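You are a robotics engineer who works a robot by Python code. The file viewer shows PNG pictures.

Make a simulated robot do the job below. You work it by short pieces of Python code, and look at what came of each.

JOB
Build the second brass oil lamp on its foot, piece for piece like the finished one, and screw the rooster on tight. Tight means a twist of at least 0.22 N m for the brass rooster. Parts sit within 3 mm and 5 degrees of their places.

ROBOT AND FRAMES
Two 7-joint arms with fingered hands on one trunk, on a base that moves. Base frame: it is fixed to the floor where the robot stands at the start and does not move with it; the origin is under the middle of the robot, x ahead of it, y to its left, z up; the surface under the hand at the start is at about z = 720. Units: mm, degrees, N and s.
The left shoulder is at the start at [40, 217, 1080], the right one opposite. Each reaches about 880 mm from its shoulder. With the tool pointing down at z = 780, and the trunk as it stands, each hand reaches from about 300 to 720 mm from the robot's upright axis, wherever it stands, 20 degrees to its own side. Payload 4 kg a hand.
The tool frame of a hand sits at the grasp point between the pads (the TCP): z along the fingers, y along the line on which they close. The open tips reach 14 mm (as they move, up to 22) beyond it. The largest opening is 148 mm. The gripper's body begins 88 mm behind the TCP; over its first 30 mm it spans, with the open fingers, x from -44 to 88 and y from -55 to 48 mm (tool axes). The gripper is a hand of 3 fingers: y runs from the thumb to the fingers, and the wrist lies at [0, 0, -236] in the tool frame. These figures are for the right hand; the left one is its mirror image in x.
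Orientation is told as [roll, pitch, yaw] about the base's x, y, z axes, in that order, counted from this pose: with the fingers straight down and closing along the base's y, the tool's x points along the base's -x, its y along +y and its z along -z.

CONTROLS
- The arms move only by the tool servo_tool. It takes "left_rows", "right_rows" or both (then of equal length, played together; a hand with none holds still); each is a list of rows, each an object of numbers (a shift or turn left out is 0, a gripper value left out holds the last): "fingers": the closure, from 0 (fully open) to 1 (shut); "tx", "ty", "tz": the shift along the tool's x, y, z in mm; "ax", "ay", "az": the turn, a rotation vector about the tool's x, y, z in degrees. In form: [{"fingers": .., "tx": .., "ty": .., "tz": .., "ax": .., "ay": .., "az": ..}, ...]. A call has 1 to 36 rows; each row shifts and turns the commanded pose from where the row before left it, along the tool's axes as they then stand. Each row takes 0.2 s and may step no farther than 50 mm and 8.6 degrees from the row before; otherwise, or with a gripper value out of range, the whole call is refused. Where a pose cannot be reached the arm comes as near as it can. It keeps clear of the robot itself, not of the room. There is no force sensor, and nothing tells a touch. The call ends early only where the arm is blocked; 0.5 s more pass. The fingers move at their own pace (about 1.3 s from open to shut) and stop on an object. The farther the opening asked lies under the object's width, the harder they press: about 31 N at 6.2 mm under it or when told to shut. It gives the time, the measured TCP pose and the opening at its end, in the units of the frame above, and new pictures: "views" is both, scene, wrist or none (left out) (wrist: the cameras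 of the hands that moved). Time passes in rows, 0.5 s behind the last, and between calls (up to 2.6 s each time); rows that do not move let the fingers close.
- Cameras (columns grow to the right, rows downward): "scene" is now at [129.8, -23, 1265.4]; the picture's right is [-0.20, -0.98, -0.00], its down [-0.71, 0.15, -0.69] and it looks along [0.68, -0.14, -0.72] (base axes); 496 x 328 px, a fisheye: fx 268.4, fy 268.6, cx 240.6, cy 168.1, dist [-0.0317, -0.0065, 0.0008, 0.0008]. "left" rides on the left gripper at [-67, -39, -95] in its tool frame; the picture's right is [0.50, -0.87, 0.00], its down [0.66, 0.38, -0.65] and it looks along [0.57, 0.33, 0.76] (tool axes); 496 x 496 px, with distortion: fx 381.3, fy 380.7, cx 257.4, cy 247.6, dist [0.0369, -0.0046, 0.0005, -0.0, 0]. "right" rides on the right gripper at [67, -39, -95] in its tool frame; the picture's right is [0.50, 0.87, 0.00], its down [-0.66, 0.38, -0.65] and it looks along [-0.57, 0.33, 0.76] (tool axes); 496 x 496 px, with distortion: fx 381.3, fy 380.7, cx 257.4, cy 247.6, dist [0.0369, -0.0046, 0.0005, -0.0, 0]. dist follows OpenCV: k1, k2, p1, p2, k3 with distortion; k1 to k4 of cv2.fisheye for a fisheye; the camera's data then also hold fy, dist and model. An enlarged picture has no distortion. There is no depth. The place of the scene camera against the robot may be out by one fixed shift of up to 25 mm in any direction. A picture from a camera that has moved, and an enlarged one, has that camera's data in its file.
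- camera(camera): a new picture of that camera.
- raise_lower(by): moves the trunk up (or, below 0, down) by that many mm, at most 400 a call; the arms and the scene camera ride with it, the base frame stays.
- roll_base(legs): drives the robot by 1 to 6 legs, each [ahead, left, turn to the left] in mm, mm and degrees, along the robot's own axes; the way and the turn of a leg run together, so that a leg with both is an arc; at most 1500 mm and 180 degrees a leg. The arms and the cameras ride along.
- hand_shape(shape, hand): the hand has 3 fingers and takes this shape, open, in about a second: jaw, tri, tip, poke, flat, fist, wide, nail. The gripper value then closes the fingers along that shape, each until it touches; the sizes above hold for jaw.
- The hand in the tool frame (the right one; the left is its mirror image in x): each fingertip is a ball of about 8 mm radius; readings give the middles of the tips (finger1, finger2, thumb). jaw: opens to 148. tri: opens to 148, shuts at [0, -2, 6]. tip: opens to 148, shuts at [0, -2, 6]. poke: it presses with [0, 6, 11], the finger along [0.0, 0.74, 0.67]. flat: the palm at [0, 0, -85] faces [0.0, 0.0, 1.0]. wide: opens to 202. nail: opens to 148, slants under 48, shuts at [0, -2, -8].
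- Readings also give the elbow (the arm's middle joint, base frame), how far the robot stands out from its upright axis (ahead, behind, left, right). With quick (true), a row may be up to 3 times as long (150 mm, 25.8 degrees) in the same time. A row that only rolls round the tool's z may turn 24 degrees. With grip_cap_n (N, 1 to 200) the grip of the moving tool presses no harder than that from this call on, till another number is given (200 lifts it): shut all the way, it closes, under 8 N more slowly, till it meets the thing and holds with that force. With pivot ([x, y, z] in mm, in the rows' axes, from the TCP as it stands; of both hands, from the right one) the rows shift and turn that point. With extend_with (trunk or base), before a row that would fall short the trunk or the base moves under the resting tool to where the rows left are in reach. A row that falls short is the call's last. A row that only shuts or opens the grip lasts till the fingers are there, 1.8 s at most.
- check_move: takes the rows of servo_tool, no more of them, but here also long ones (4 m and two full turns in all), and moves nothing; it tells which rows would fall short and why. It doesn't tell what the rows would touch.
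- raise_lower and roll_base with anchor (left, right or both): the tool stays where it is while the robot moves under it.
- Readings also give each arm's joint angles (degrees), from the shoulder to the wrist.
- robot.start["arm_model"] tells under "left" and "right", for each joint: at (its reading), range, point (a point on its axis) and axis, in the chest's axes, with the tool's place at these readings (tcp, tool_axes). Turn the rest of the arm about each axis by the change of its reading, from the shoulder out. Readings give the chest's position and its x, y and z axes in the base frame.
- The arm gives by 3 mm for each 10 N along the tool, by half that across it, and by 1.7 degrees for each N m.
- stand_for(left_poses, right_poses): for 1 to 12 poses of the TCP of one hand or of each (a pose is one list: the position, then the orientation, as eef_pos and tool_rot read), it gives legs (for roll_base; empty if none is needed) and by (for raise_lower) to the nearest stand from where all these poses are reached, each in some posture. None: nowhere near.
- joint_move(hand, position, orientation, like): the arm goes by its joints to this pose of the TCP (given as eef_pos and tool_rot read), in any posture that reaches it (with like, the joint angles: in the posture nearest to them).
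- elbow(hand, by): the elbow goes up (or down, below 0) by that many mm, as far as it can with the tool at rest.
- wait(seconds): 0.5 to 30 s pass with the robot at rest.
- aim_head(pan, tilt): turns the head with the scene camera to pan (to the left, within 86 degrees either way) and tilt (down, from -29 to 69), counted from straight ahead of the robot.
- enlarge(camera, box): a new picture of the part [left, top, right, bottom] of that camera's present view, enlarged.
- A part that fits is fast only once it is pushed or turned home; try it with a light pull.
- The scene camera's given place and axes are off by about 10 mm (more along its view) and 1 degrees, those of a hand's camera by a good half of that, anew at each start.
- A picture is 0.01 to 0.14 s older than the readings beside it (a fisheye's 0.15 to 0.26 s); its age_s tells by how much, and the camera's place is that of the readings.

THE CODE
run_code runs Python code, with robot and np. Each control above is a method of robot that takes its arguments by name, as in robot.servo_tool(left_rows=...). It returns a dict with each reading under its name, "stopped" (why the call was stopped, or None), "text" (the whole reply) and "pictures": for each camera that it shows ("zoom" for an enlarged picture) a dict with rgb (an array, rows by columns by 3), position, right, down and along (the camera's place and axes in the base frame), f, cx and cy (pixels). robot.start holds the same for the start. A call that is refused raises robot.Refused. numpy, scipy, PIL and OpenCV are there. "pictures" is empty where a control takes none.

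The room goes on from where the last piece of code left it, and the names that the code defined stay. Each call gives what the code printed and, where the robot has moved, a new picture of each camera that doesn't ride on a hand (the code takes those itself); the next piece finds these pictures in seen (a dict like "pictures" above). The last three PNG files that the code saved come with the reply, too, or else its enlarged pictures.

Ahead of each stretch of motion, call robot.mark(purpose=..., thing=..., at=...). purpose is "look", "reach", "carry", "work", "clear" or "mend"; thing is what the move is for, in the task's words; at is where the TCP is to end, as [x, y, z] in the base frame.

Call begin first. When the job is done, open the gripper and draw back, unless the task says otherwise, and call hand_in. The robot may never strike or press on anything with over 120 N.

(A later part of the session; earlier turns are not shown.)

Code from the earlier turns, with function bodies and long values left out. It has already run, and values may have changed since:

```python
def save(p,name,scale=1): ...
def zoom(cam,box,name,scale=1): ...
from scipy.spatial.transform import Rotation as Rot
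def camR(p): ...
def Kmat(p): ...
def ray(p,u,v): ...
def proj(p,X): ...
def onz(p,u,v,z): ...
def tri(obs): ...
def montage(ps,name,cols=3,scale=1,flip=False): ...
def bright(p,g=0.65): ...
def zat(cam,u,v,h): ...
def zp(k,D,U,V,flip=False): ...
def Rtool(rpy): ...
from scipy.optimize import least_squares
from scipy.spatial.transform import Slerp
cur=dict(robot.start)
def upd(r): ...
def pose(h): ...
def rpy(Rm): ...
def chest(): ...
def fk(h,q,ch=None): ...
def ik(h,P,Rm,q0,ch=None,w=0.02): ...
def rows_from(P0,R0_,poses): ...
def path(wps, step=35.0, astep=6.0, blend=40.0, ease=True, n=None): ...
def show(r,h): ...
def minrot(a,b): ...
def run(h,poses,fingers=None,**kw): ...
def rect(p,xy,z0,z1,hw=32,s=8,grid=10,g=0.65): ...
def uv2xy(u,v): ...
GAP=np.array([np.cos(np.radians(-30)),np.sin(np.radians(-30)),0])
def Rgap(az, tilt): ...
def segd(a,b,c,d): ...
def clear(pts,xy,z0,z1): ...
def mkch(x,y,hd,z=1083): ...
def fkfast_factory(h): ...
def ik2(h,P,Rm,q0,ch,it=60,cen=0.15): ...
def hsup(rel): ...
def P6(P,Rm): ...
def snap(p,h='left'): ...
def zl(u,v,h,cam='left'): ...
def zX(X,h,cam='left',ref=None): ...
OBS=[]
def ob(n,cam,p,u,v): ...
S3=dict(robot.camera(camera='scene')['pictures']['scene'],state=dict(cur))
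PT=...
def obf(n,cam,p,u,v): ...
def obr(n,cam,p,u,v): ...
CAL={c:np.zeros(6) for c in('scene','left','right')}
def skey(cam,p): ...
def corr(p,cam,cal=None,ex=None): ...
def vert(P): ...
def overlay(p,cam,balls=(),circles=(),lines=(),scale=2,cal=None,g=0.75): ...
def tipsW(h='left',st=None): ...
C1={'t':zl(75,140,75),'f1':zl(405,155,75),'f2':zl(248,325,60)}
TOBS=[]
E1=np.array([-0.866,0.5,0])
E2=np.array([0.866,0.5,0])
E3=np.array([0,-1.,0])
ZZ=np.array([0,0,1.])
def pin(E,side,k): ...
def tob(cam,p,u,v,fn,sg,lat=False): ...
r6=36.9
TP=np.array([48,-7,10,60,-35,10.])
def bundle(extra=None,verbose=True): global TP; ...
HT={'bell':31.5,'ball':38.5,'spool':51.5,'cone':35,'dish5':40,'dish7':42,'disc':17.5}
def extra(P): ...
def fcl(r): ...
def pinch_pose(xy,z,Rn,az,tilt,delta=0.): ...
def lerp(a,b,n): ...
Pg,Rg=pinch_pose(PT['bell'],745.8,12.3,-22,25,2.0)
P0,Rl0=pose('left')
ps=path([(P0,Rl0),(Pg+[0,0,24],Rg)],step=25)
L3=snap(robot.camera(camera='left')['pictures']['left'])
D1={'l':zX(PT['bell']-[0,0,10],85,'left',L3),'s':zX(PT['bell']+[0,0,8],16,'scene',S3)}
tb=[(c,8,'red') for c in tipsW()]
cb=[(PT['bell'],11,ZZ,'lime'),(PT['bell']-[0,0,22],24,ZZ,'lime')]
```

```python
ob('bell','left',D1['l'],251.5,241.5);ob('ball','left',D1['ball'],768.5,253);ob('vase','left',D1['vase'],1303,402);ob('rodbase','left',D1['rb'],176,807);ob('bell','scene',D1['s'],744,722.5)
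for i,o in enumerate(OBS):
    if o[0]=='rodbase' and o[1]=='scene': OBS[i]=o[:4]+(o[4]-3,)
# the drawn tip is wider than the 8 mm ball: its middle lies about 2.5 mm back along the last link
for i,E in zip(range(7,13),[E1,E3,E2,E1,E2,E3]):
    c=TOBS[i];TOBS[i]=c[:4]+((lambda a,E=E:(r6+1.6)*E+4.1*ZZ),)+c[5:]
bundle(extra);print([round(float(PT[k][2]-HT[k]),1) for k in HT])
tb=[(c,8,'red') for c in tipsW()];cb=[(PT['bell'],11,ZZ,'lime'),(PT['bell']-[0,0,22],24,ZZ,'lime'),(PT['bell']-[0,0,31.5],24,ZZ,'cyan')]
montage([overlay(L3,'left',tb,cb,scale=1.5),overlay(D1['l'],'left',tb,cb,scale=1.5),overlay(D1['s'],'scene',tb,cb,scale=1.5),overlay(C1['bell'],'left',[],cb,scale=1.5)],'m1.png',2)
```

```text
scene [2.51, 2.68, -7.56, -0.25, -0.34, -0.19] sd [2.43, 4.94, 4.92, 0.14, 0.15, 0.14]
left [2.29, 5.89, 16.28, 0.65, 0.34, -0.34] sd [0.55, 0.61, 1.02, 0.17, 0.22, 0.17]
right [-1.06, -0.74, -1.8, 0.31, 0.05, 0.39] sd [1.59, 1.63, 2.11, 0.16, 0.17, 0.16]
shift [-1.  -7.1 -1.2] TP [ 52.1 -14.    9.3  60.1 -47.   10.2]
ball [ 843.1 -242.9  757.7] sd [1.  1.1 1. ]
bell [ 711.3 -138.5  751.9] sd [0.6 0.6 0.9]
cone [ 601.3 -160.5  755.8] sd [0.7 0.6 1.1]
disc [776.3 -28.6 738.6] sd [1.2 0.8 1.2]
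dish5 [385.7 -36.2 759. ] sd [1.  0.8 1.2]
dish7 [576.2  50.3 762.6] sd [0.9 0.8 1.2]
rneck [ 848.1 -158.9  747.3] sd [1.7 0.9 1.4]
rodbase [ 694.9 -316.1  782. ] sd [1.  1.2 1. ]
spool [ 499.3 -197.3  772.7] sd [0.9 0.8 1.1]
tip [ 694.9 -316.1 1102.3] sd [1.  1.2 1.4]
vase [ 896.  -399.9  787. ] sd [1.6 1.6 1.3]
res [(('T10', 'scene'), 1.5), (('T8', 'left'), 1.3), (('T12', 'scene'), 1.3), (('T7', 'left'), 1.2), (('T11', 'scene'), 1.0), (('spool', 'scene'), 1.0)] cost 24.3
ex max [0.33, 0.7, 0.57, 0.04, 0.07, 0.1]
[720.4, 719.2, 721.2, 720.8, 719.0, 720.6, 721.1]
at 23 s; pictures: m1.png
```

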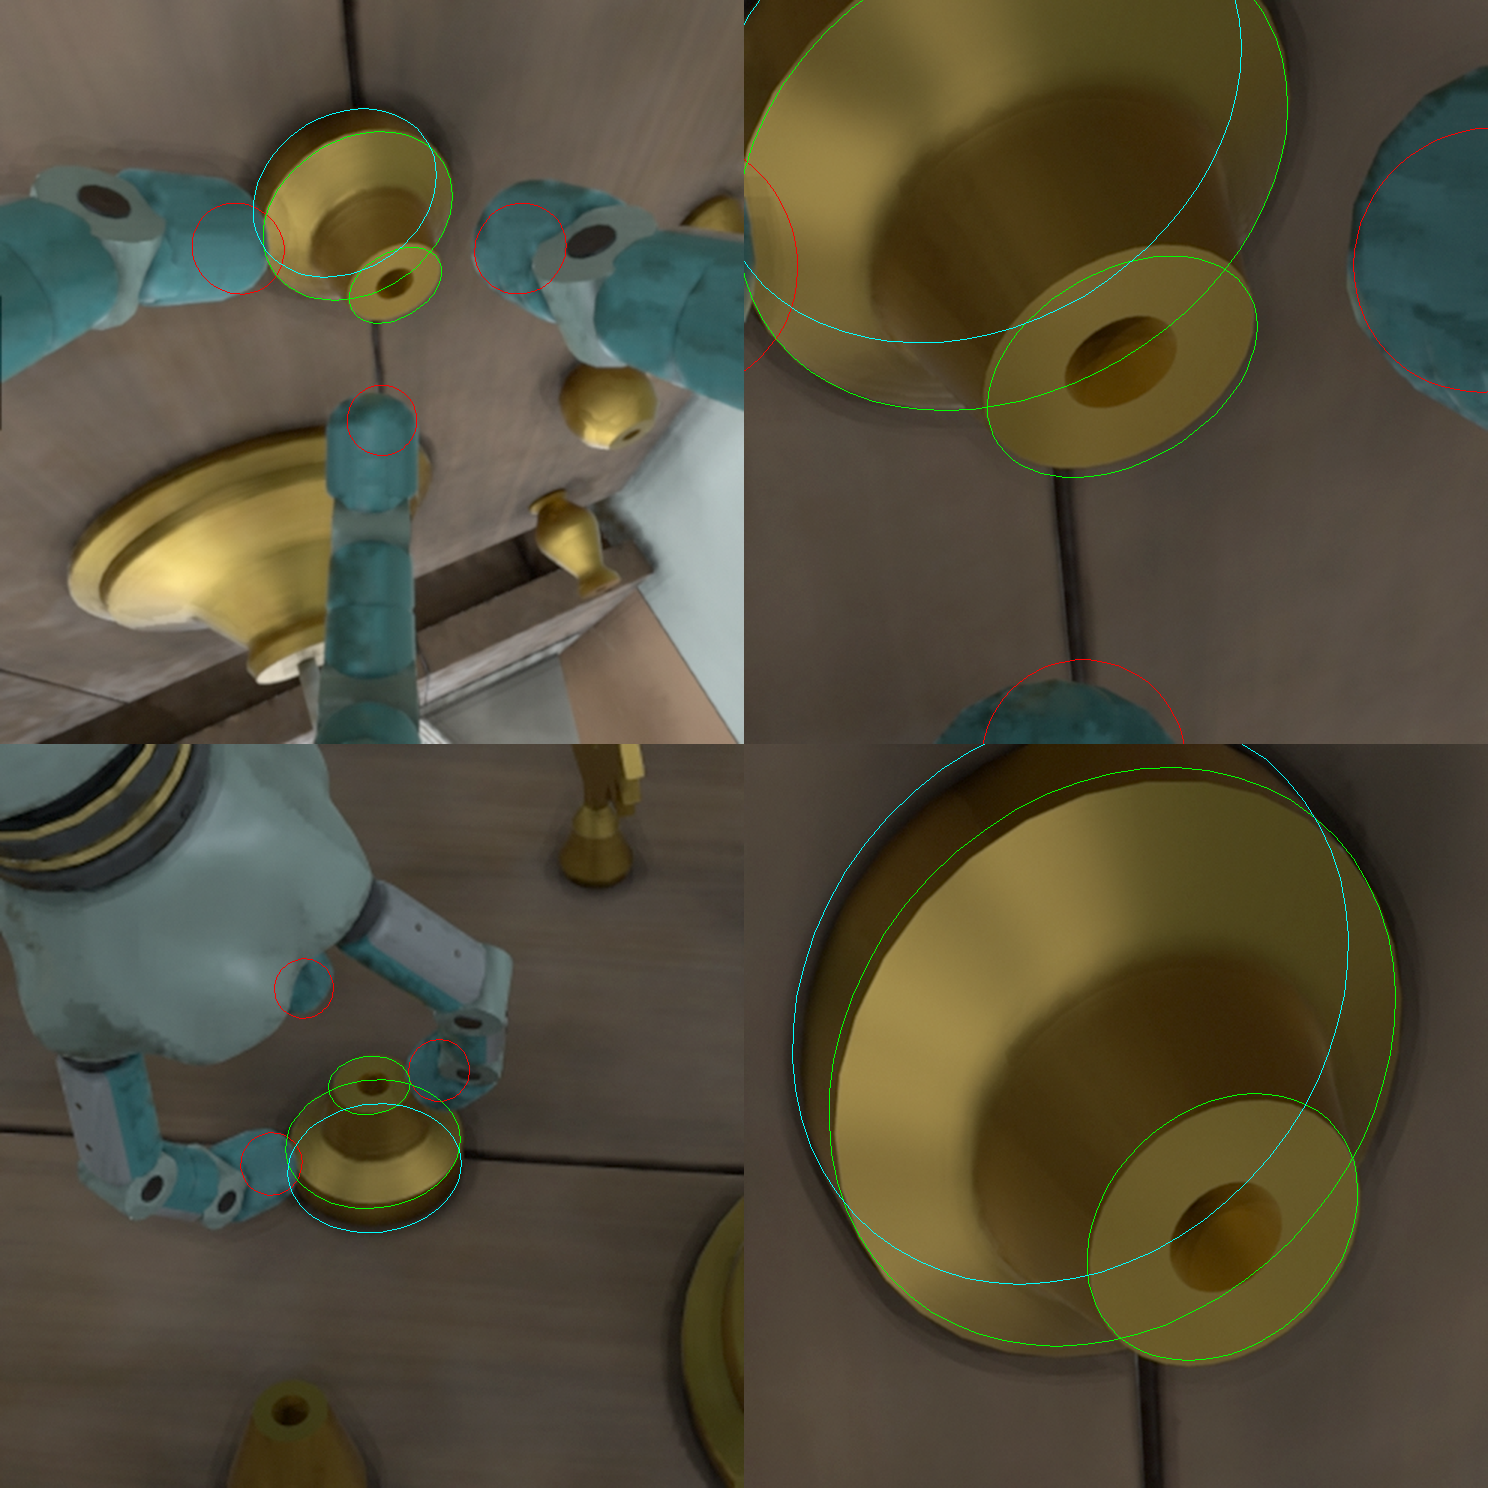

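```python
def relpoint(p,u,v,Xguess,cam='left'):
    o,d=ray(corr(p,cam),u,v);return o+d*((np.array(Xguess)-o)@d)
bl=relpoint(D1['l'],251.5,241.5,PT['bell']);print(bl,PT['bell'])
Pg,Rg=pinch_pose(bl,bl[2]-4.4,12.2,-22,25,2.5);print(Pg)
P0,Rl0=pose('left')
ps=[(P0+(Pg-P0)*s,Rg) for s in (0.4,0.8,1,1,1)]
r=run('left',ps,fingers=[fcl(28.5),fcl(27.5),fcl(27.5),fcl(27.5),fcl(21.6)]);print(cur['left_fingertips'])
L4=snap(robot.camera(camera='left')['pictures']['left'])
D2={'l':zX(PT['bell']-[0,0,12],130,'left',L4),'s':zX(PT['bell']-[0,0,5],14,'scene',S3)}
tb=[(c,8,'red') for c in tipsW()];cb=[(bl,11,ZZ,'lime'),(bl-[0,0,22],24,ZZ,'lime'),(bl-[0,0,31.5],24,ZZ,'cyan')]
montage([overlay(D2['l'],'left',tb,cb,scale=1.5),overlay(D2['s'],'scene',tb,cb,scale=1.5)],'m1.png',2)
```

```text
[ 711.2 -137.9  751.3] [ 711.3 -138.5  751.9]
[ 696.7 -132.1  747.4]
left pos [693.6, -132.7, 746.7] rot [-12.9, 21.1, 125.8] open 26.3 q [68.7, 94.9, -95.5, 115.7, -133.7, 53.6, 90.8] elbow [437.9, 95.7, 1082.2] stopped None t 25.7
[[-16.5, 10.6, 5.7], [16.6, 9.1, 5.8], [-0.5, -23.3, 6.0]]
at 26 s; pictures: scene, m1.png
```

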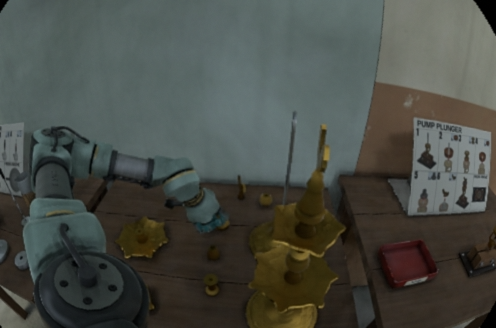

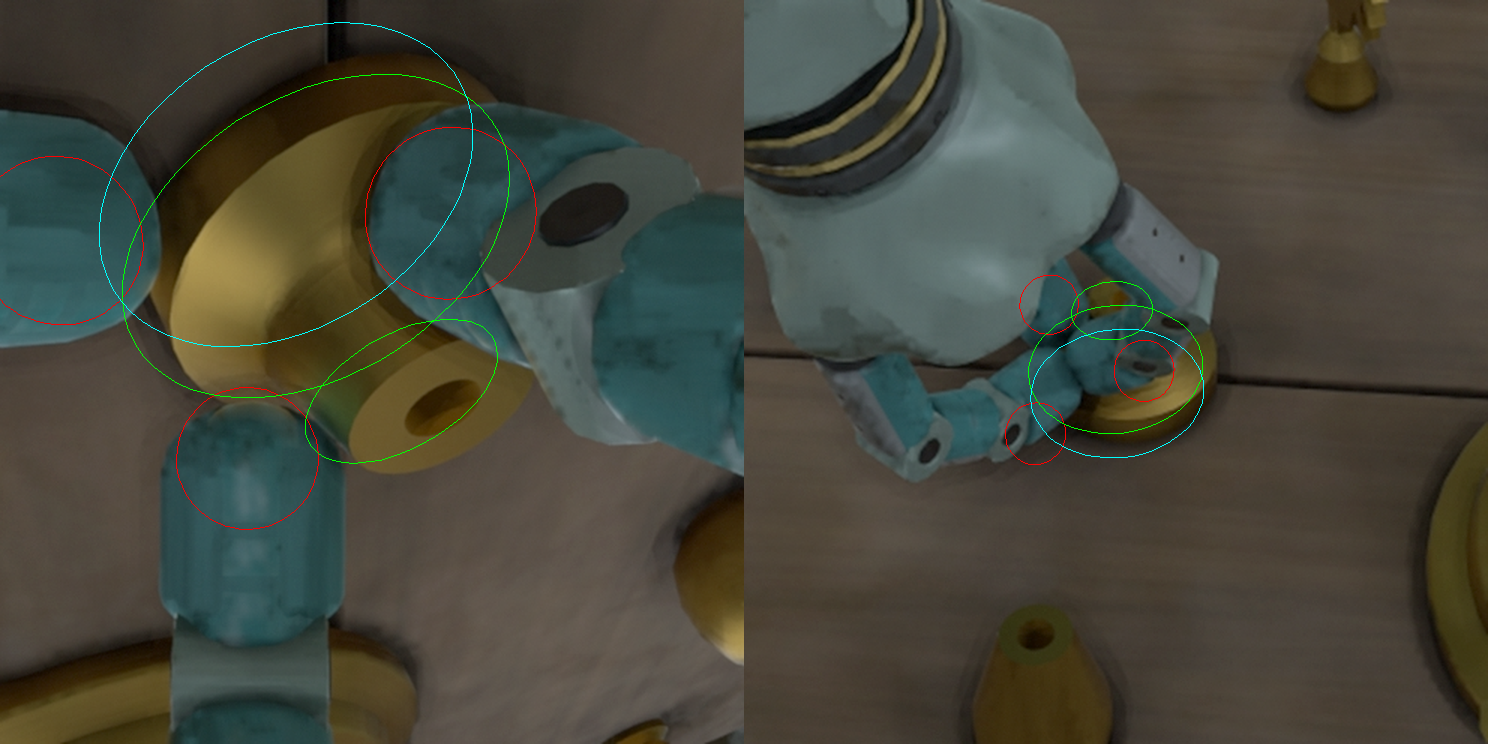

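```python
r=upd(robot.wait(seconds=0.5));print(r['text'])
L4=snap(robot.camera(camera='left')['pictures']['left'])
D2={'l':zX(PT['bell']-[0,0,12],130,'left',L4),'s':zX(PT['bell']-[0,0,5],14,'scene',S3)}
tb=[(c,8,'red') for c in tipsW()]
montage([overlay(L4,'left',tb,cb,scale=1.5),overlay(D2['s'],'scene',tb,cb,scale=1.5),overlay(D2['l'],'left',scale=1.5),overlay(D2['s'],'scene',scale=1.5)],'m1.png',2)
```

```text
time: 26.2
left_eef_pos: [693.7, -132.6, 746.6]
left_tool_rot: [-12.9, 21.1, 125.8]
left_opening: 26.0
left_shape: jaw
left_fingertips: [[-18.1, 11.1, 6.3], [19.8, 11.4, 6.1], [0.6, -22.0, 5.7]]
left_joint angles: [68.7, 94.9, -95.5, 115.6, -133.7, 53.6, 90.8]
left_elbow: [437.9, 95.7, 1082.2]
right_eef_pos: [146.5, -824.8, 993.0]
right_tool_rot: [8.1, -17.3, -42.3]
right_opening: 148.0
right_shape: jaw
right_fingertips: [[71.4, 40.7, 5.8], [-70.9, 40.8, 6.1], [-0.3, -81.6, 6.4]]
right_joint angles: [93.2, 88.6, -56.2, 144.4, -112.5, 119.1, 116.1]
right_elbow: [-161.5, -901.7, 1101.7]
trunk travel left (down, up): [-253.0, 252.0]
robot x, y, heading: [89.7, -375.1, -32.9]
stands out: [411.0, 276.0, 646.0, 648.0]
chest position: [90.7, -375.5, 1085.3]
chest axes: [[0.8396, -0.5433, -0.0015], [0.5433, 0.8396, -0.0002], [0.0014, -0.0006, 1.0]]
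head pan, tilt: [50.1, 34.0]
at 26 s; pictures: scene, m1.png
```

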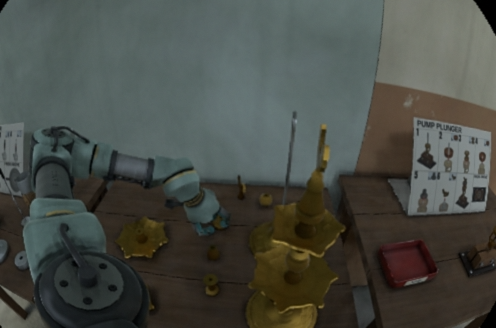

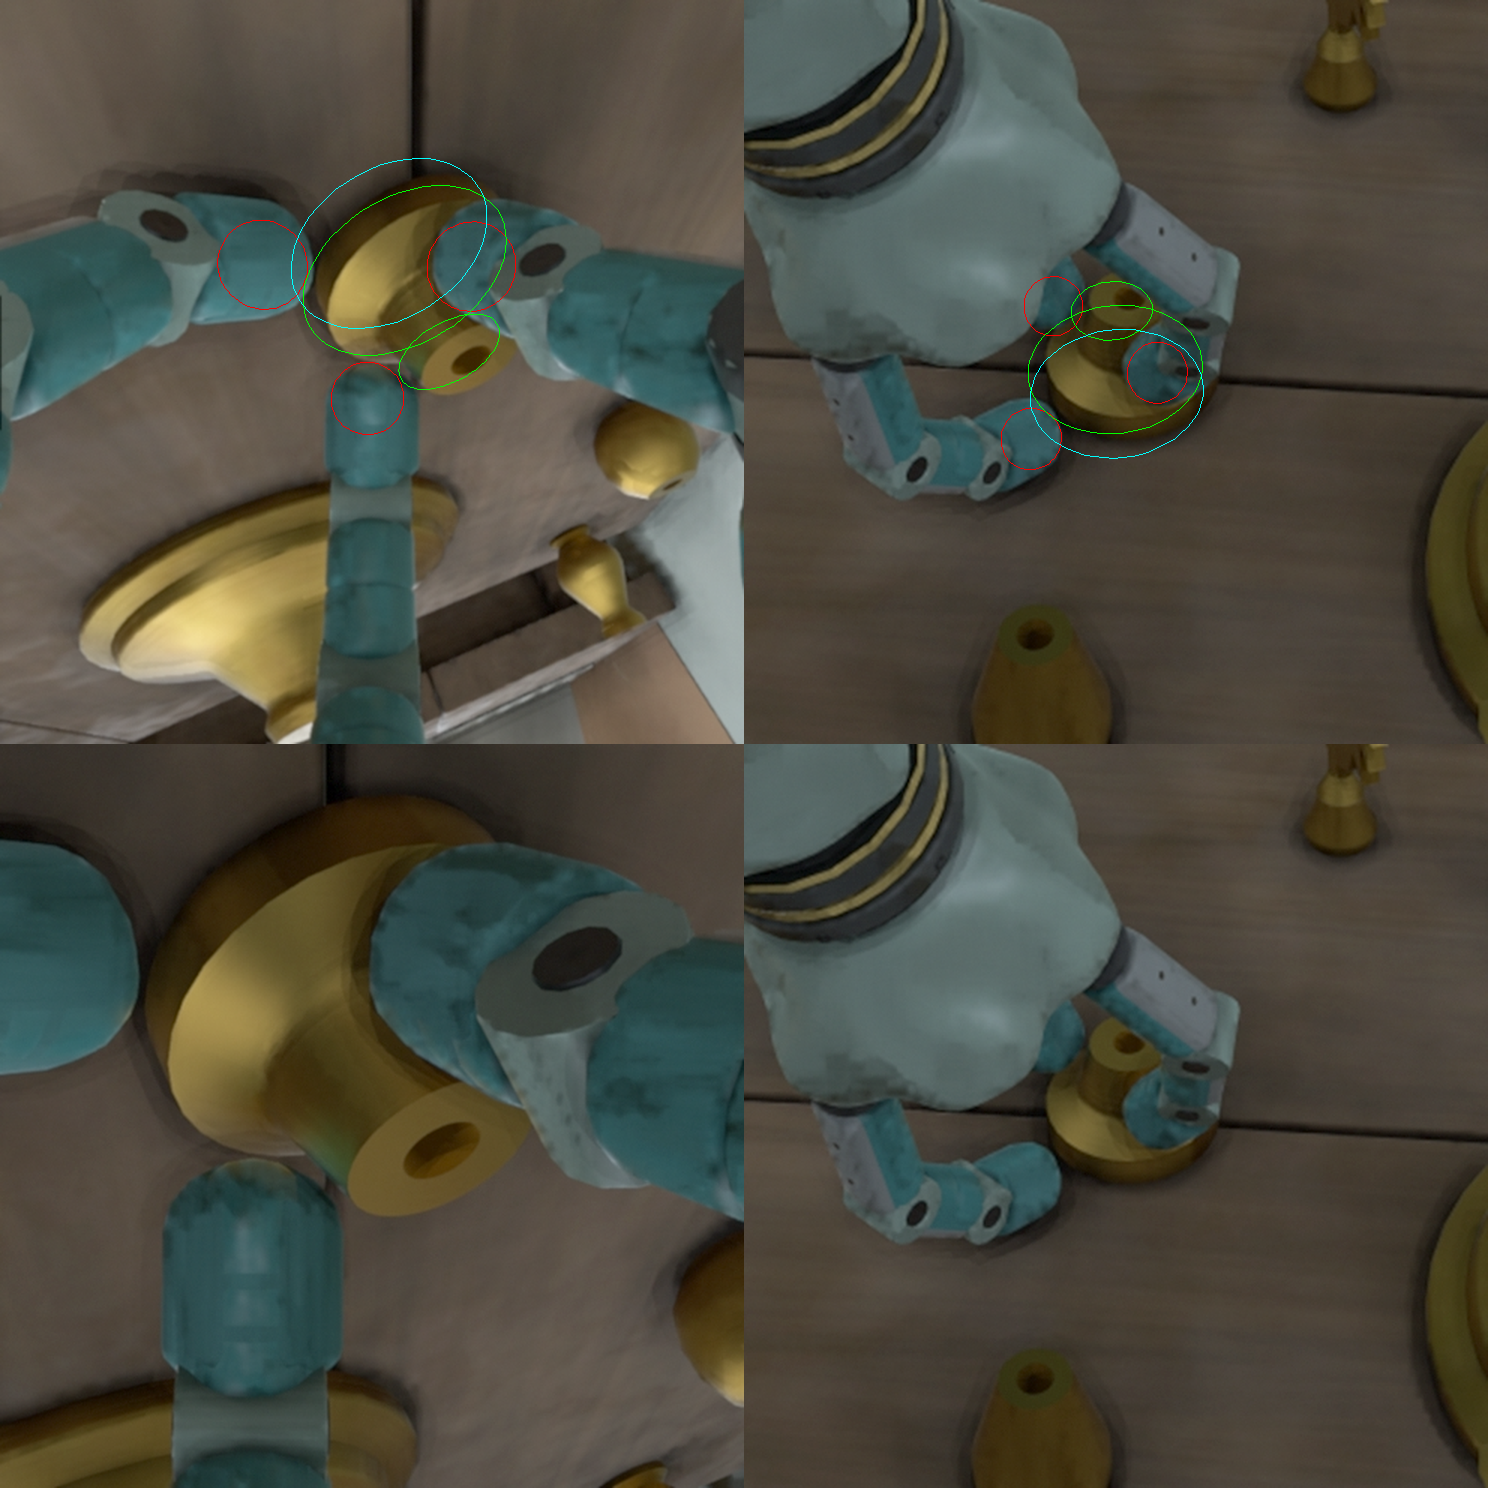

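```python
D2['top']=zl(312,240,55);D2['ball']=zX(PT['ball'],41,'left',L4);D2['vase']=zX(PT['vase']-[0,0,25],45,'left',L4)
b1=onz(corr(D2['l'],'left'),441/1.5,(1150-744)/1.5,751.9);b2=onz(corr(D2['s'],'scene'),(1128-744)/1.5,(1043-744)/1.5,751.9);print(b1,b2)
print(tri([(corr(D2['l'],'left'),441/1.5,(1150-744)/1.5),(corr(D2['s'],'scene'),(1128-744)/1.5,(1043-744)/1.5)]))
cbb=[(PT['ball'],4.5,ZZ,'lime'),(PT['ball'],10.5,ZZ,'lime'),(PT['vase'],13.5,ZZ,'lime'),(PT['vase']-[0,0,66],15,ZZ,'lime')]
montage([overlay(D2['top'],'left',[],[(b2,11,ZZ,'lime')],scale=1),overlay(D2['ball'],'left',[],cbb,scale=1),overlay(D2['vase'],'left',[],cbb,scale=1)],'m1.png',3)
```

```text
[ 716.6 -140.5  751.9] [ 716.  -140.9  751.9]
(array([ 716.6, -140.7,  751.6]), [0.2, 0.2])
at 26 s; pictures: m1.png
```

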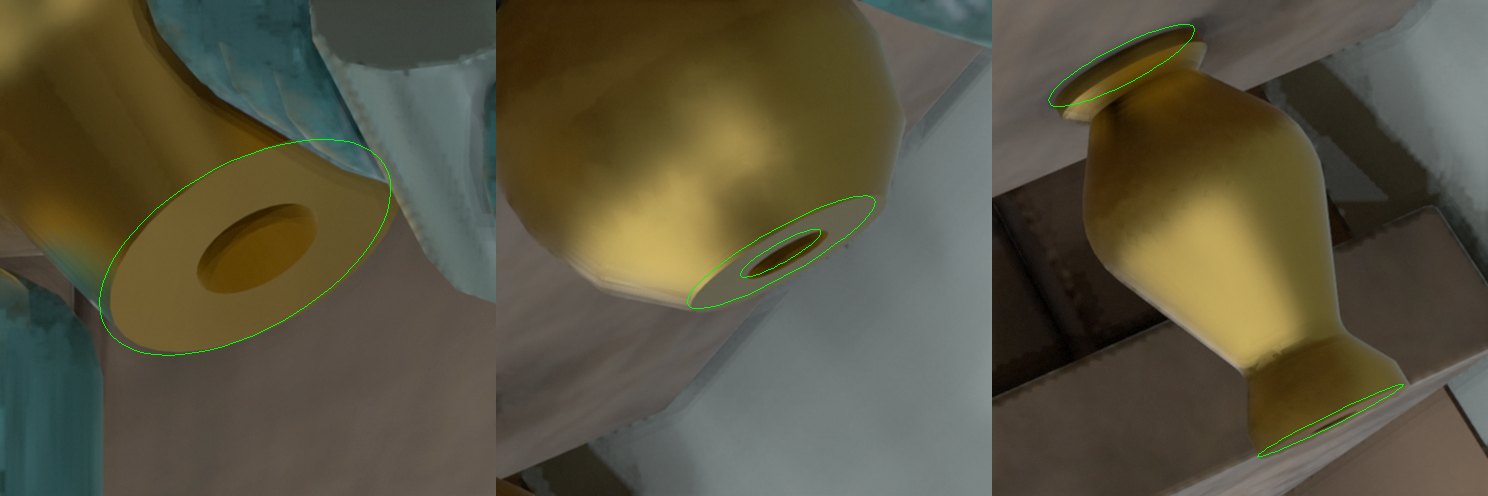

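```python
PT['bell2']=np.array([716.5,-140.7,751.9]);TZ=720.5
prof={'bell':[(0,0),(24,0),(24,9.5),(15,16.5),(11,31.5),(0,31.5)]}
def pdist(pr,rho,z):
    pts=np.array(pr,float);d=1e9
    for a,b in zip(pts[:-1],pts[1:]):
        t=np.clip(((np.array([rho,z])-a)@(b-a))/((b-a)@(b-a)),0,1);d=min(d,np.linalg.norm(np.array([rho,z])-a-t*(b-a)))
    return d
P0,Rl0=pose('left');Rg=Rgap(-22,0);Pg=np.r_[PT['bell2'][:2],TZ+14.6]
sl=Slerp([0,1],Rot.from_matrix([Rl0,Rg]))
ps=[(P0+(Pg-P0)*s+[0,0,h],sl(a).as_matrix()) for s,h,a in [(0,5,0.1),(0.15,10,0.3),(0.45,12,0.55),(0.75,11,0.8),(0.95,7,0.97),(1,2,1),(1,0,1)]]
rs=[28,36,42,42,42,42,42]
for (P,Rm),r_ in zip(ps,rs):
    T=[P+Rm@(r_*E+6*ZZ) for E in (E1,E2,E3)]
    print([(round(pdist(prof['bell'],np.linalg.norm(t[:2]-PT['bell2'][:2]),t[2]-TZ)-8,1),round(t[2]-TZ-8,1)) for t in T])
robot.mark(purpose='mend',thing='bell-shaped brass piece',at=list(Pg))
r=run('left',ps,fingers=[fcl(x) for x in rs]);print(cur['left_fingertips'],Pg,rpy(Rg))
L5=snap(robot.camera(camera='left')['pictures']['left'])
s=zX(PT['bell2']-[0,0,15],14,'scene',S3)
tb=[(c,8,'red') for c in tipsW()];bl=PT['bell2'];cb=[(bl,11,ZZ,'lime'),(bl-[0,0,22],24,ZZ,'lime'),(bl-[0,0,31.5],24,ZZ,'cyan')]
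montage([overlay(L5,'left',tb,cb,scale=1.5),overlay(s,'scene',tb,cb,scale=1.5)],'m1.png',2)
```

```text
[(np.float64(16.5), np.float64(7.0)), (np.float64(7.0), np.float64(22.8)), (np.float64(5.3), np.float64(22.8))]
[(np.float64(22.4), np.float64(10.0)), (np.float64(13.0), np.float64(26.0)), (np.float64(11.4), np.float64(26.0))]
[(np.float64(22.9), np.float64(11.0)), (np.float64(17.5), np.float64(23.1)), (np.float64(16.8), np.float64(23.1))]
[(np.float64(17.2), np.float64(10.9)), (np.float64(13.6), np.float64(16.3)), (np.float64(13.3), np.float64(16.3))]
[(np.float64(12.1), np.float64(7.6)), (np.float64(10.8), np.float64(8.4)), (np.float64(10.7), np.float64(8.4))]
[(np.float64(10.0), np.float64(2.6)), (np.float64(10.0), np.float64(2.6)), (np.float64(10.0), np.float64(2.6))]
[(np.float64(10.0), np.float64(0.6)), (np.float64(10.0), np.float64(0.6)), (np.float64(10.0), np.float64(0.6))]
left pos [717.1, -142.8, 735.6] rot [0.0, 0.2, 127.7] open 67.0 q [71.9, 79.2, -89.3, 92.1, -119.3, 86.5, 59.1] elbow [509.7, 31.9, 1052.2] stopped None t 28.0
[[-36.1, 21.0, 6.2], [37.5, 20.6, 5.9], [-0.1, -42.4, 5.7]] [ 716.5 -140.7  735.1] [  0.   0. 128.]
at 28 s; pictures: scene, m1.png
```

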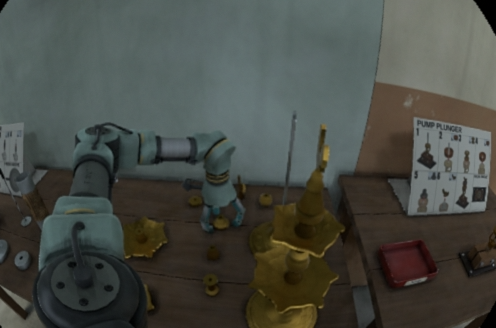

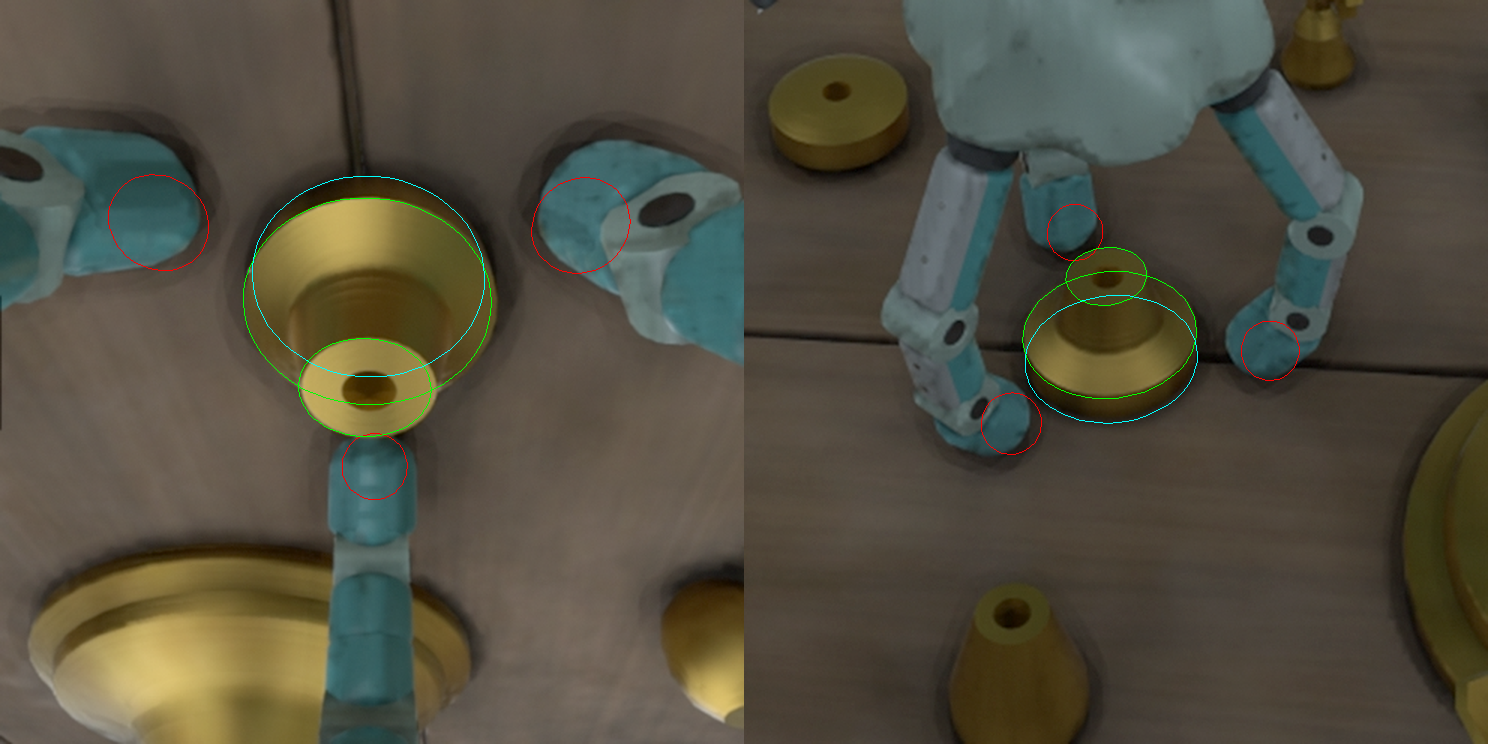

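```python
P0,Rl0=pose('left');Pg=P0+[-0.4,1.2,-0.9]
robot.mark(purpose='reach',thing='bell-shaped brass piece',at=list(Pg))
r=run('left',[(Pg,Rl0),(Pg,Rl0)],fingers=[None,1.0],grip_cap_n=6);print(cur['left_fingertips'],np.linalg.norm(np.array(cur['left_fingertips'])[:,:2],axis=1));print(r['text'][-500:])
L5=snap(robot.camera(camera='left')['pictures']['left'])
s=zX(PT['bell2']-[0,0,15],14,'scene',S3)
tb=[(c,8,'red') for c in tipsW()]
montage([overlay(L5,'left',tb,cb,scale=1.5),overlay(s,'scene',tb,cb,scale=1.5)],'m1.png',2)
```

```text
left pos [717.4, -139.9, 734.4] rot [0.0, 0.4, 127.9] open 42.7 q [71.8, 79.4, -89.3, 92.2, -119.3, 86.2, 59.1] elbow [512.6, 34.5, 1055.7] stopped None t 29.6
[[-24.9, 14.7, 5.9], [27.9, 15.5, 6.3], [0.1, -28.8, 5.2]] [28.9 31.9 28.8]
[-70.9, 40.8, 6.1], [-0.3, -81.6, 6.4]]
right_joint angles: [93.2, 88.6, -56.2, 144.4, -112.4, 119.1, 116.1]
right_elbow: [-161.5, -901.7, 1101.7]
left joints allow a turn about the tool's z of: [230.0, -110.0]
trunk travel left (down, up): [-253.0, 252.0]
robot x, y, heading: [89.7, -375.1, -32.9]
stands out: [452.0, 276.0, 636.0, 648.0]
chest position: [91.0, -375.6, 1085.9]
chest axes: [[0.8396, -0.5432, -0.0019], [0.5432, 0.8396, -0.0003], [0.0018, -0.0008, 1.0]]
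head pan, tilt: [50.1, 34.0]
at 30 s; pictures: scene, m1.png
```

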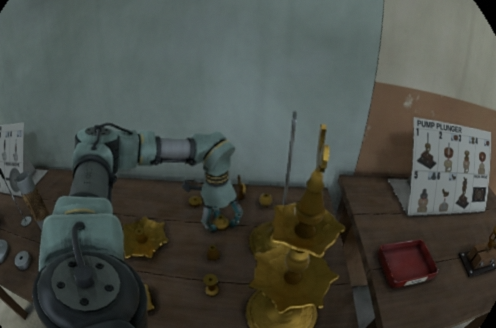

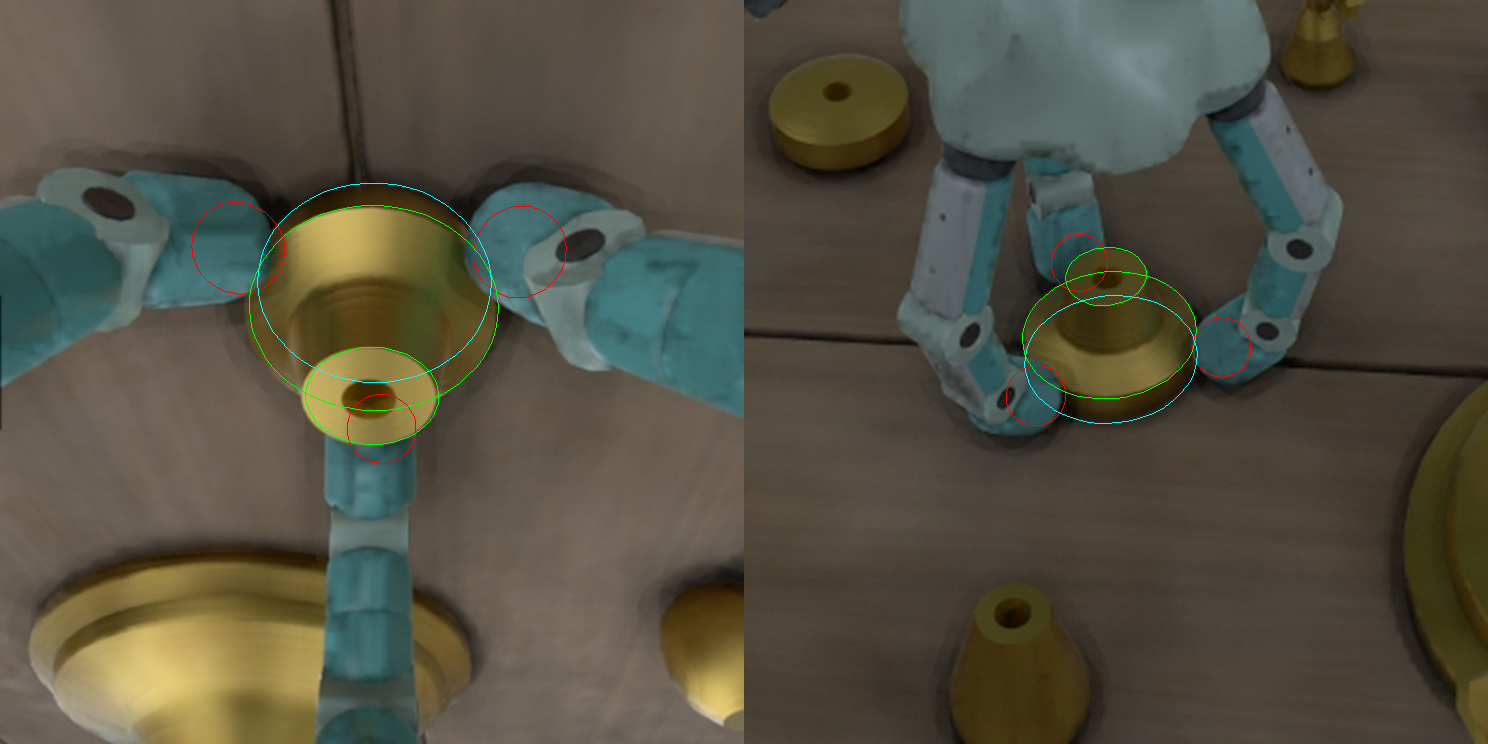

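```python
P0,Rl0=pose('left')
robot.mark(purpose='carry',thing='bell-shaped brass piece',at=[695,-316,1150])
r=run('left',[(P0+[0,0,h],Rl0) for h in (4,12,26,42,52)]);print(cur['left_fingertips'])
L6=snap(robot.camera(camera='left')['pictures']['left'])
dP=pose('left')[0]-P0
s=zX(PT['bell2']+[0,0,35],14,'scene',S3)
tb=[(c,8,'red') for c in tipsW()];cb2=[(c+dP,a,b,d) for c,a,b,d in cb]
montage([overlay(L6,'left',tb,cb2,scale=1.5),overlay(s,'scene',tb,cb2,scale=1.5)],'m1.png',2)
```

```text
left pos [716.9, -139.9, 788.3] rot [-0.1, 0.3, 127.8] open 12.4 q [77.6, 81.4, -86.7, 94.9, -122.2, 97.0, 55.0] elbow [504.1, 42.0, 1062.7] stopped None t 31.2
[[-14.2, 8.1, 5.8], [15.2, 8.2, 6.2], [0.7, -13.0, 6.4]]
at 31 s; pictures: scene, m1.png
```

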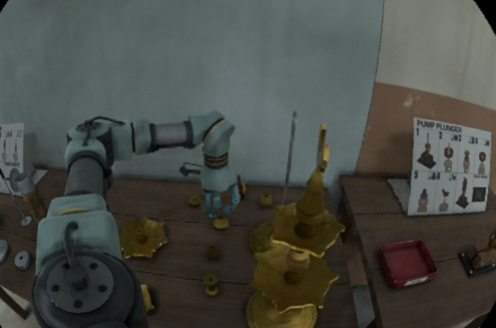

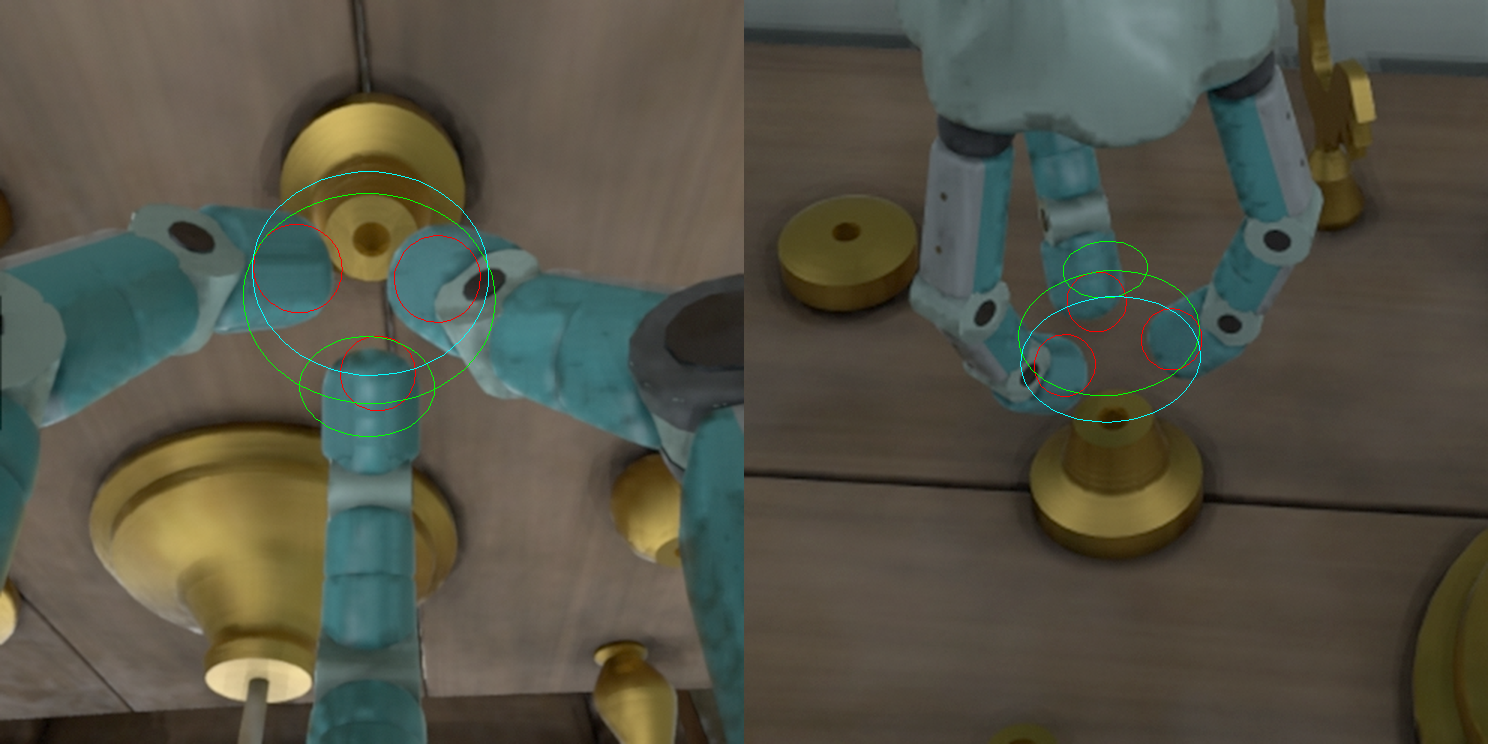

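```python
b1=onz(corr(L6,'left'),371/1.5,239/1.5,751.9);b2=onz(corr(s,'scene'),(1113-744)/1.5,418/1.5,751.9);print(b1,b2)
bl=(b1+b2)/2;PT['bell2']=bl
P0,Rl0=pose('left');Rg=Rgap(-22,0);Pg=np.r_[bl[:2],TZ+25+6]
robot.mark(purpose='mend',thing='bell-shaped brass piece',at=list(Pg))
ps=[(P0+(Pg-P0)*a,Rg) for a in (0.03,0.2,0.55,0.85,1,1)]
r=run('left',ps,fingers=[fcl(x) for x in (24,29,29,29,29,29)],grip_cap_n=20);print(cur['left_fingertips'],Pg)
L5=snap(robot.camera(camera='left')['pictures']['left'])
s=zX(bl-[0,0,10],14,'scene',S3)
tb=[(c,8,'red') for c in tipsW()];cb=[(bl,11,ZZ,'lime'),(bl-[0,0,22],24,ZZ,'lime'),(bl-[0,0,31.5],24,ZZ,'cyan')]
montage([overlay(L5,'left',tb,cb,scale=1.5),overlay(s,'scene',tb,cb,scale=1.5)],'m1.png',2)
```

```text
[ 715.8 -141.6  751.9] [ 715.8 -140.4  751.9]
left pos [715.3, -141.3, 751.0] rot [0.2, -0.4, 128.0] open 41.4 q [72.6, 79.7, -87.6, 92.9, -120.5, 90.5, 57.6] elbow [509.1, 31.8, 1054.6] stopped None t 32.8
[[-25.0, 14.0, 5.8], [24.4, 15.1, 5.8], [0.6, -29.4, 5.7]] [ 715.8 -141.   751.5]
at 33 s; pictures: scene, m1.png
```

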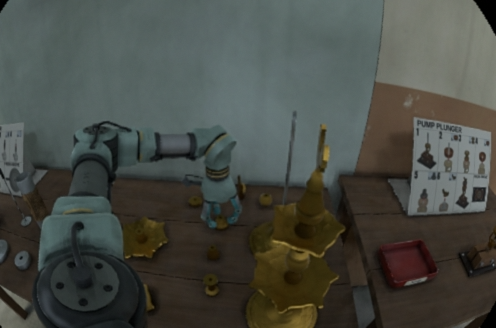

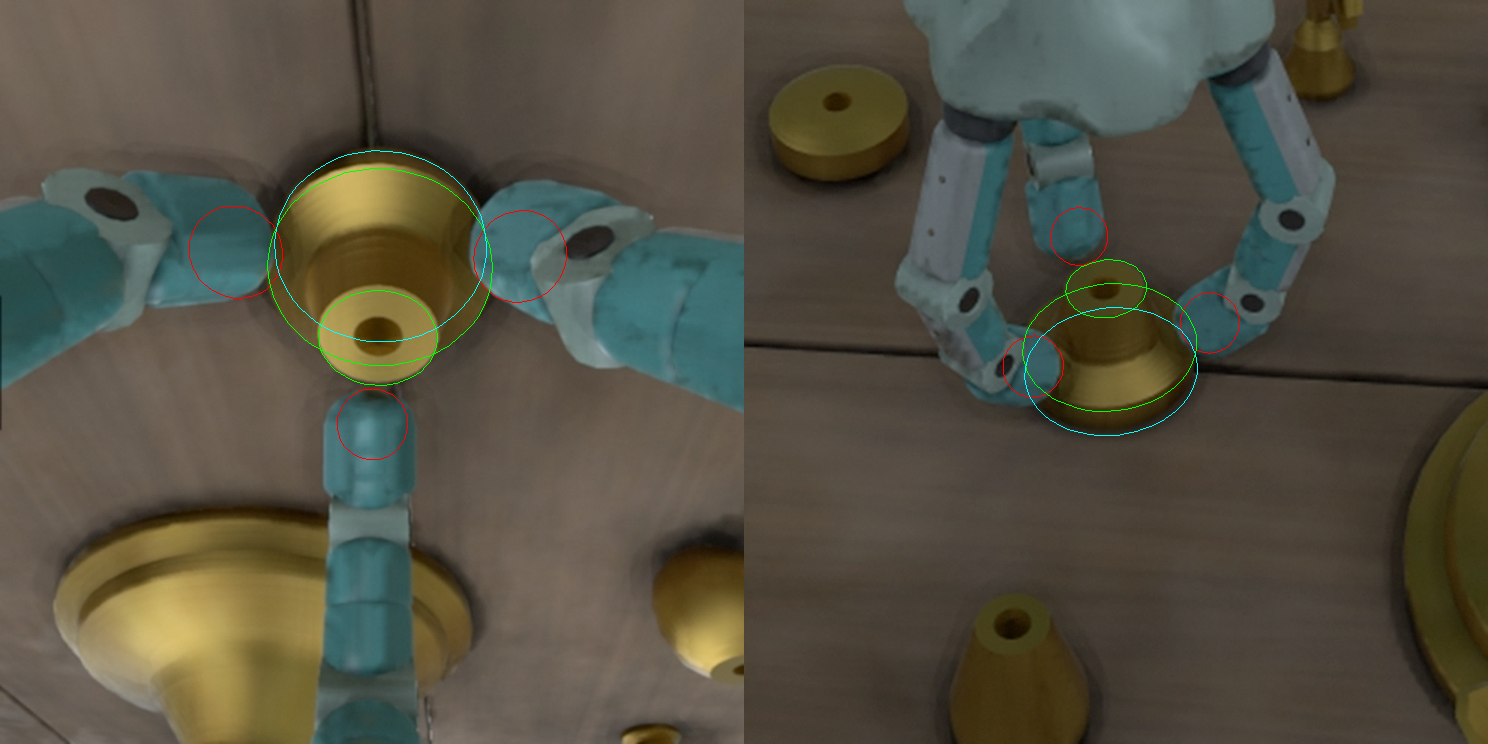

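```python
def grip(f,cap=None,n=1):
    kw={} if cap is None else dict(grip_cap_n=cap)
    r=upd(robot.servo_tool(left_rows=[{'fingers':float(f)}]*n,**kw));show(r,'left')
    T=np.array(cur['left_fingertips']);print(T.tolist(),np.linalg.norm(T[:,:2],axis=1));return r
r=grip(1.0,20)
L5=snap(robot.camera(camera='left')['pictures']['left'])
s=zX(bl-[0,0,10],14,'scene',S3)
tb=[(c,8,'red') for c in tipsW()]
montage([overlay(L5,'left',tb,cb,scale=1.5),overlay(s,'scene',tb,cb,scale=1.5)],'m1.png',2)
```

```text
left pos [715.4, -141.6, 751.2] rot [0.3, -0.3, 127.9] open 20.3 q [72.6, 79.7, -87.5, 93.0, -120.5, 90.5, 57.6] elbow [508.3, 34.6, 1057.2] stopped None t 34.2
[[-14.0, 7.1, 5.5], [15.3, 9.3, 5.6], [0.0, -18.3, 6.0]] [15.7 17.9 18.3]
at 34 s; pictures: scene, m1.png
```

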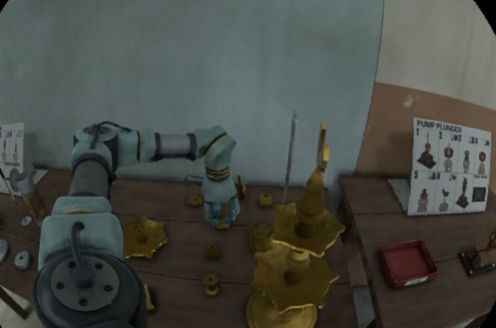

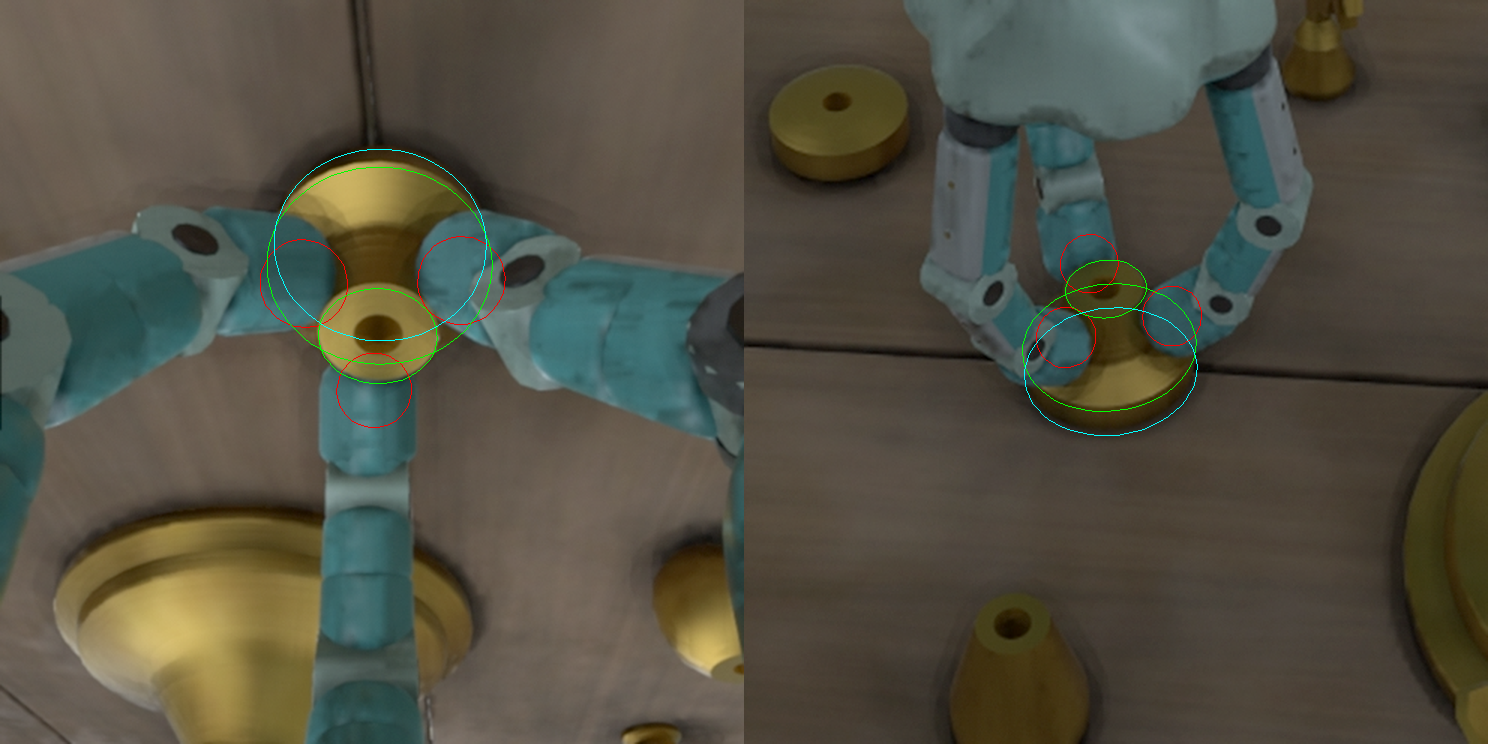

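```python
P0,Rl0=pose('left');Pgr,Rgr=P0,Rl0
robot.mark(purpose='carry',thing='bell-shaped brass piece',at=[695,-316,1150])
r=run('left',[(P0+[0,0,h],Rl0) for h in (4,12,26,42,52)]);print(cur['left_fingertips'])
L6=snap(robot.camera(camera='left')['pictures']['left'])
dP=pose('left')[0]-P0
s=zX(PT['bell2']+[0,0,35],14,'scene',S3)
tb=[(c,8,'red') for c in tipsW()];cb2=[(c+dP,a,b,d) for c,a,b,d in cb]
montage([overlay(L6,'left',tb,cb2,scale=1.5),overlay(s,'scene',tb,cb2,scale=1.5)],'m1.png',2)
```

```text
left pos [715.6, -142.7, 804.5] rot [0.3, -0.3, 127.9] open 2.6 q [78.6, 81.2, -84.9, 95.4, -123.7, 101.7, 53.4] elbow [503.0, 37.8, 1070.8] stopped None t 35.8
[[-6.7, 4.5, 5.7], [7.2, 4.7, 6.0], [-0.7, -11.9, 5.9]]
at 36 s; pictures: scene, m1.png
```

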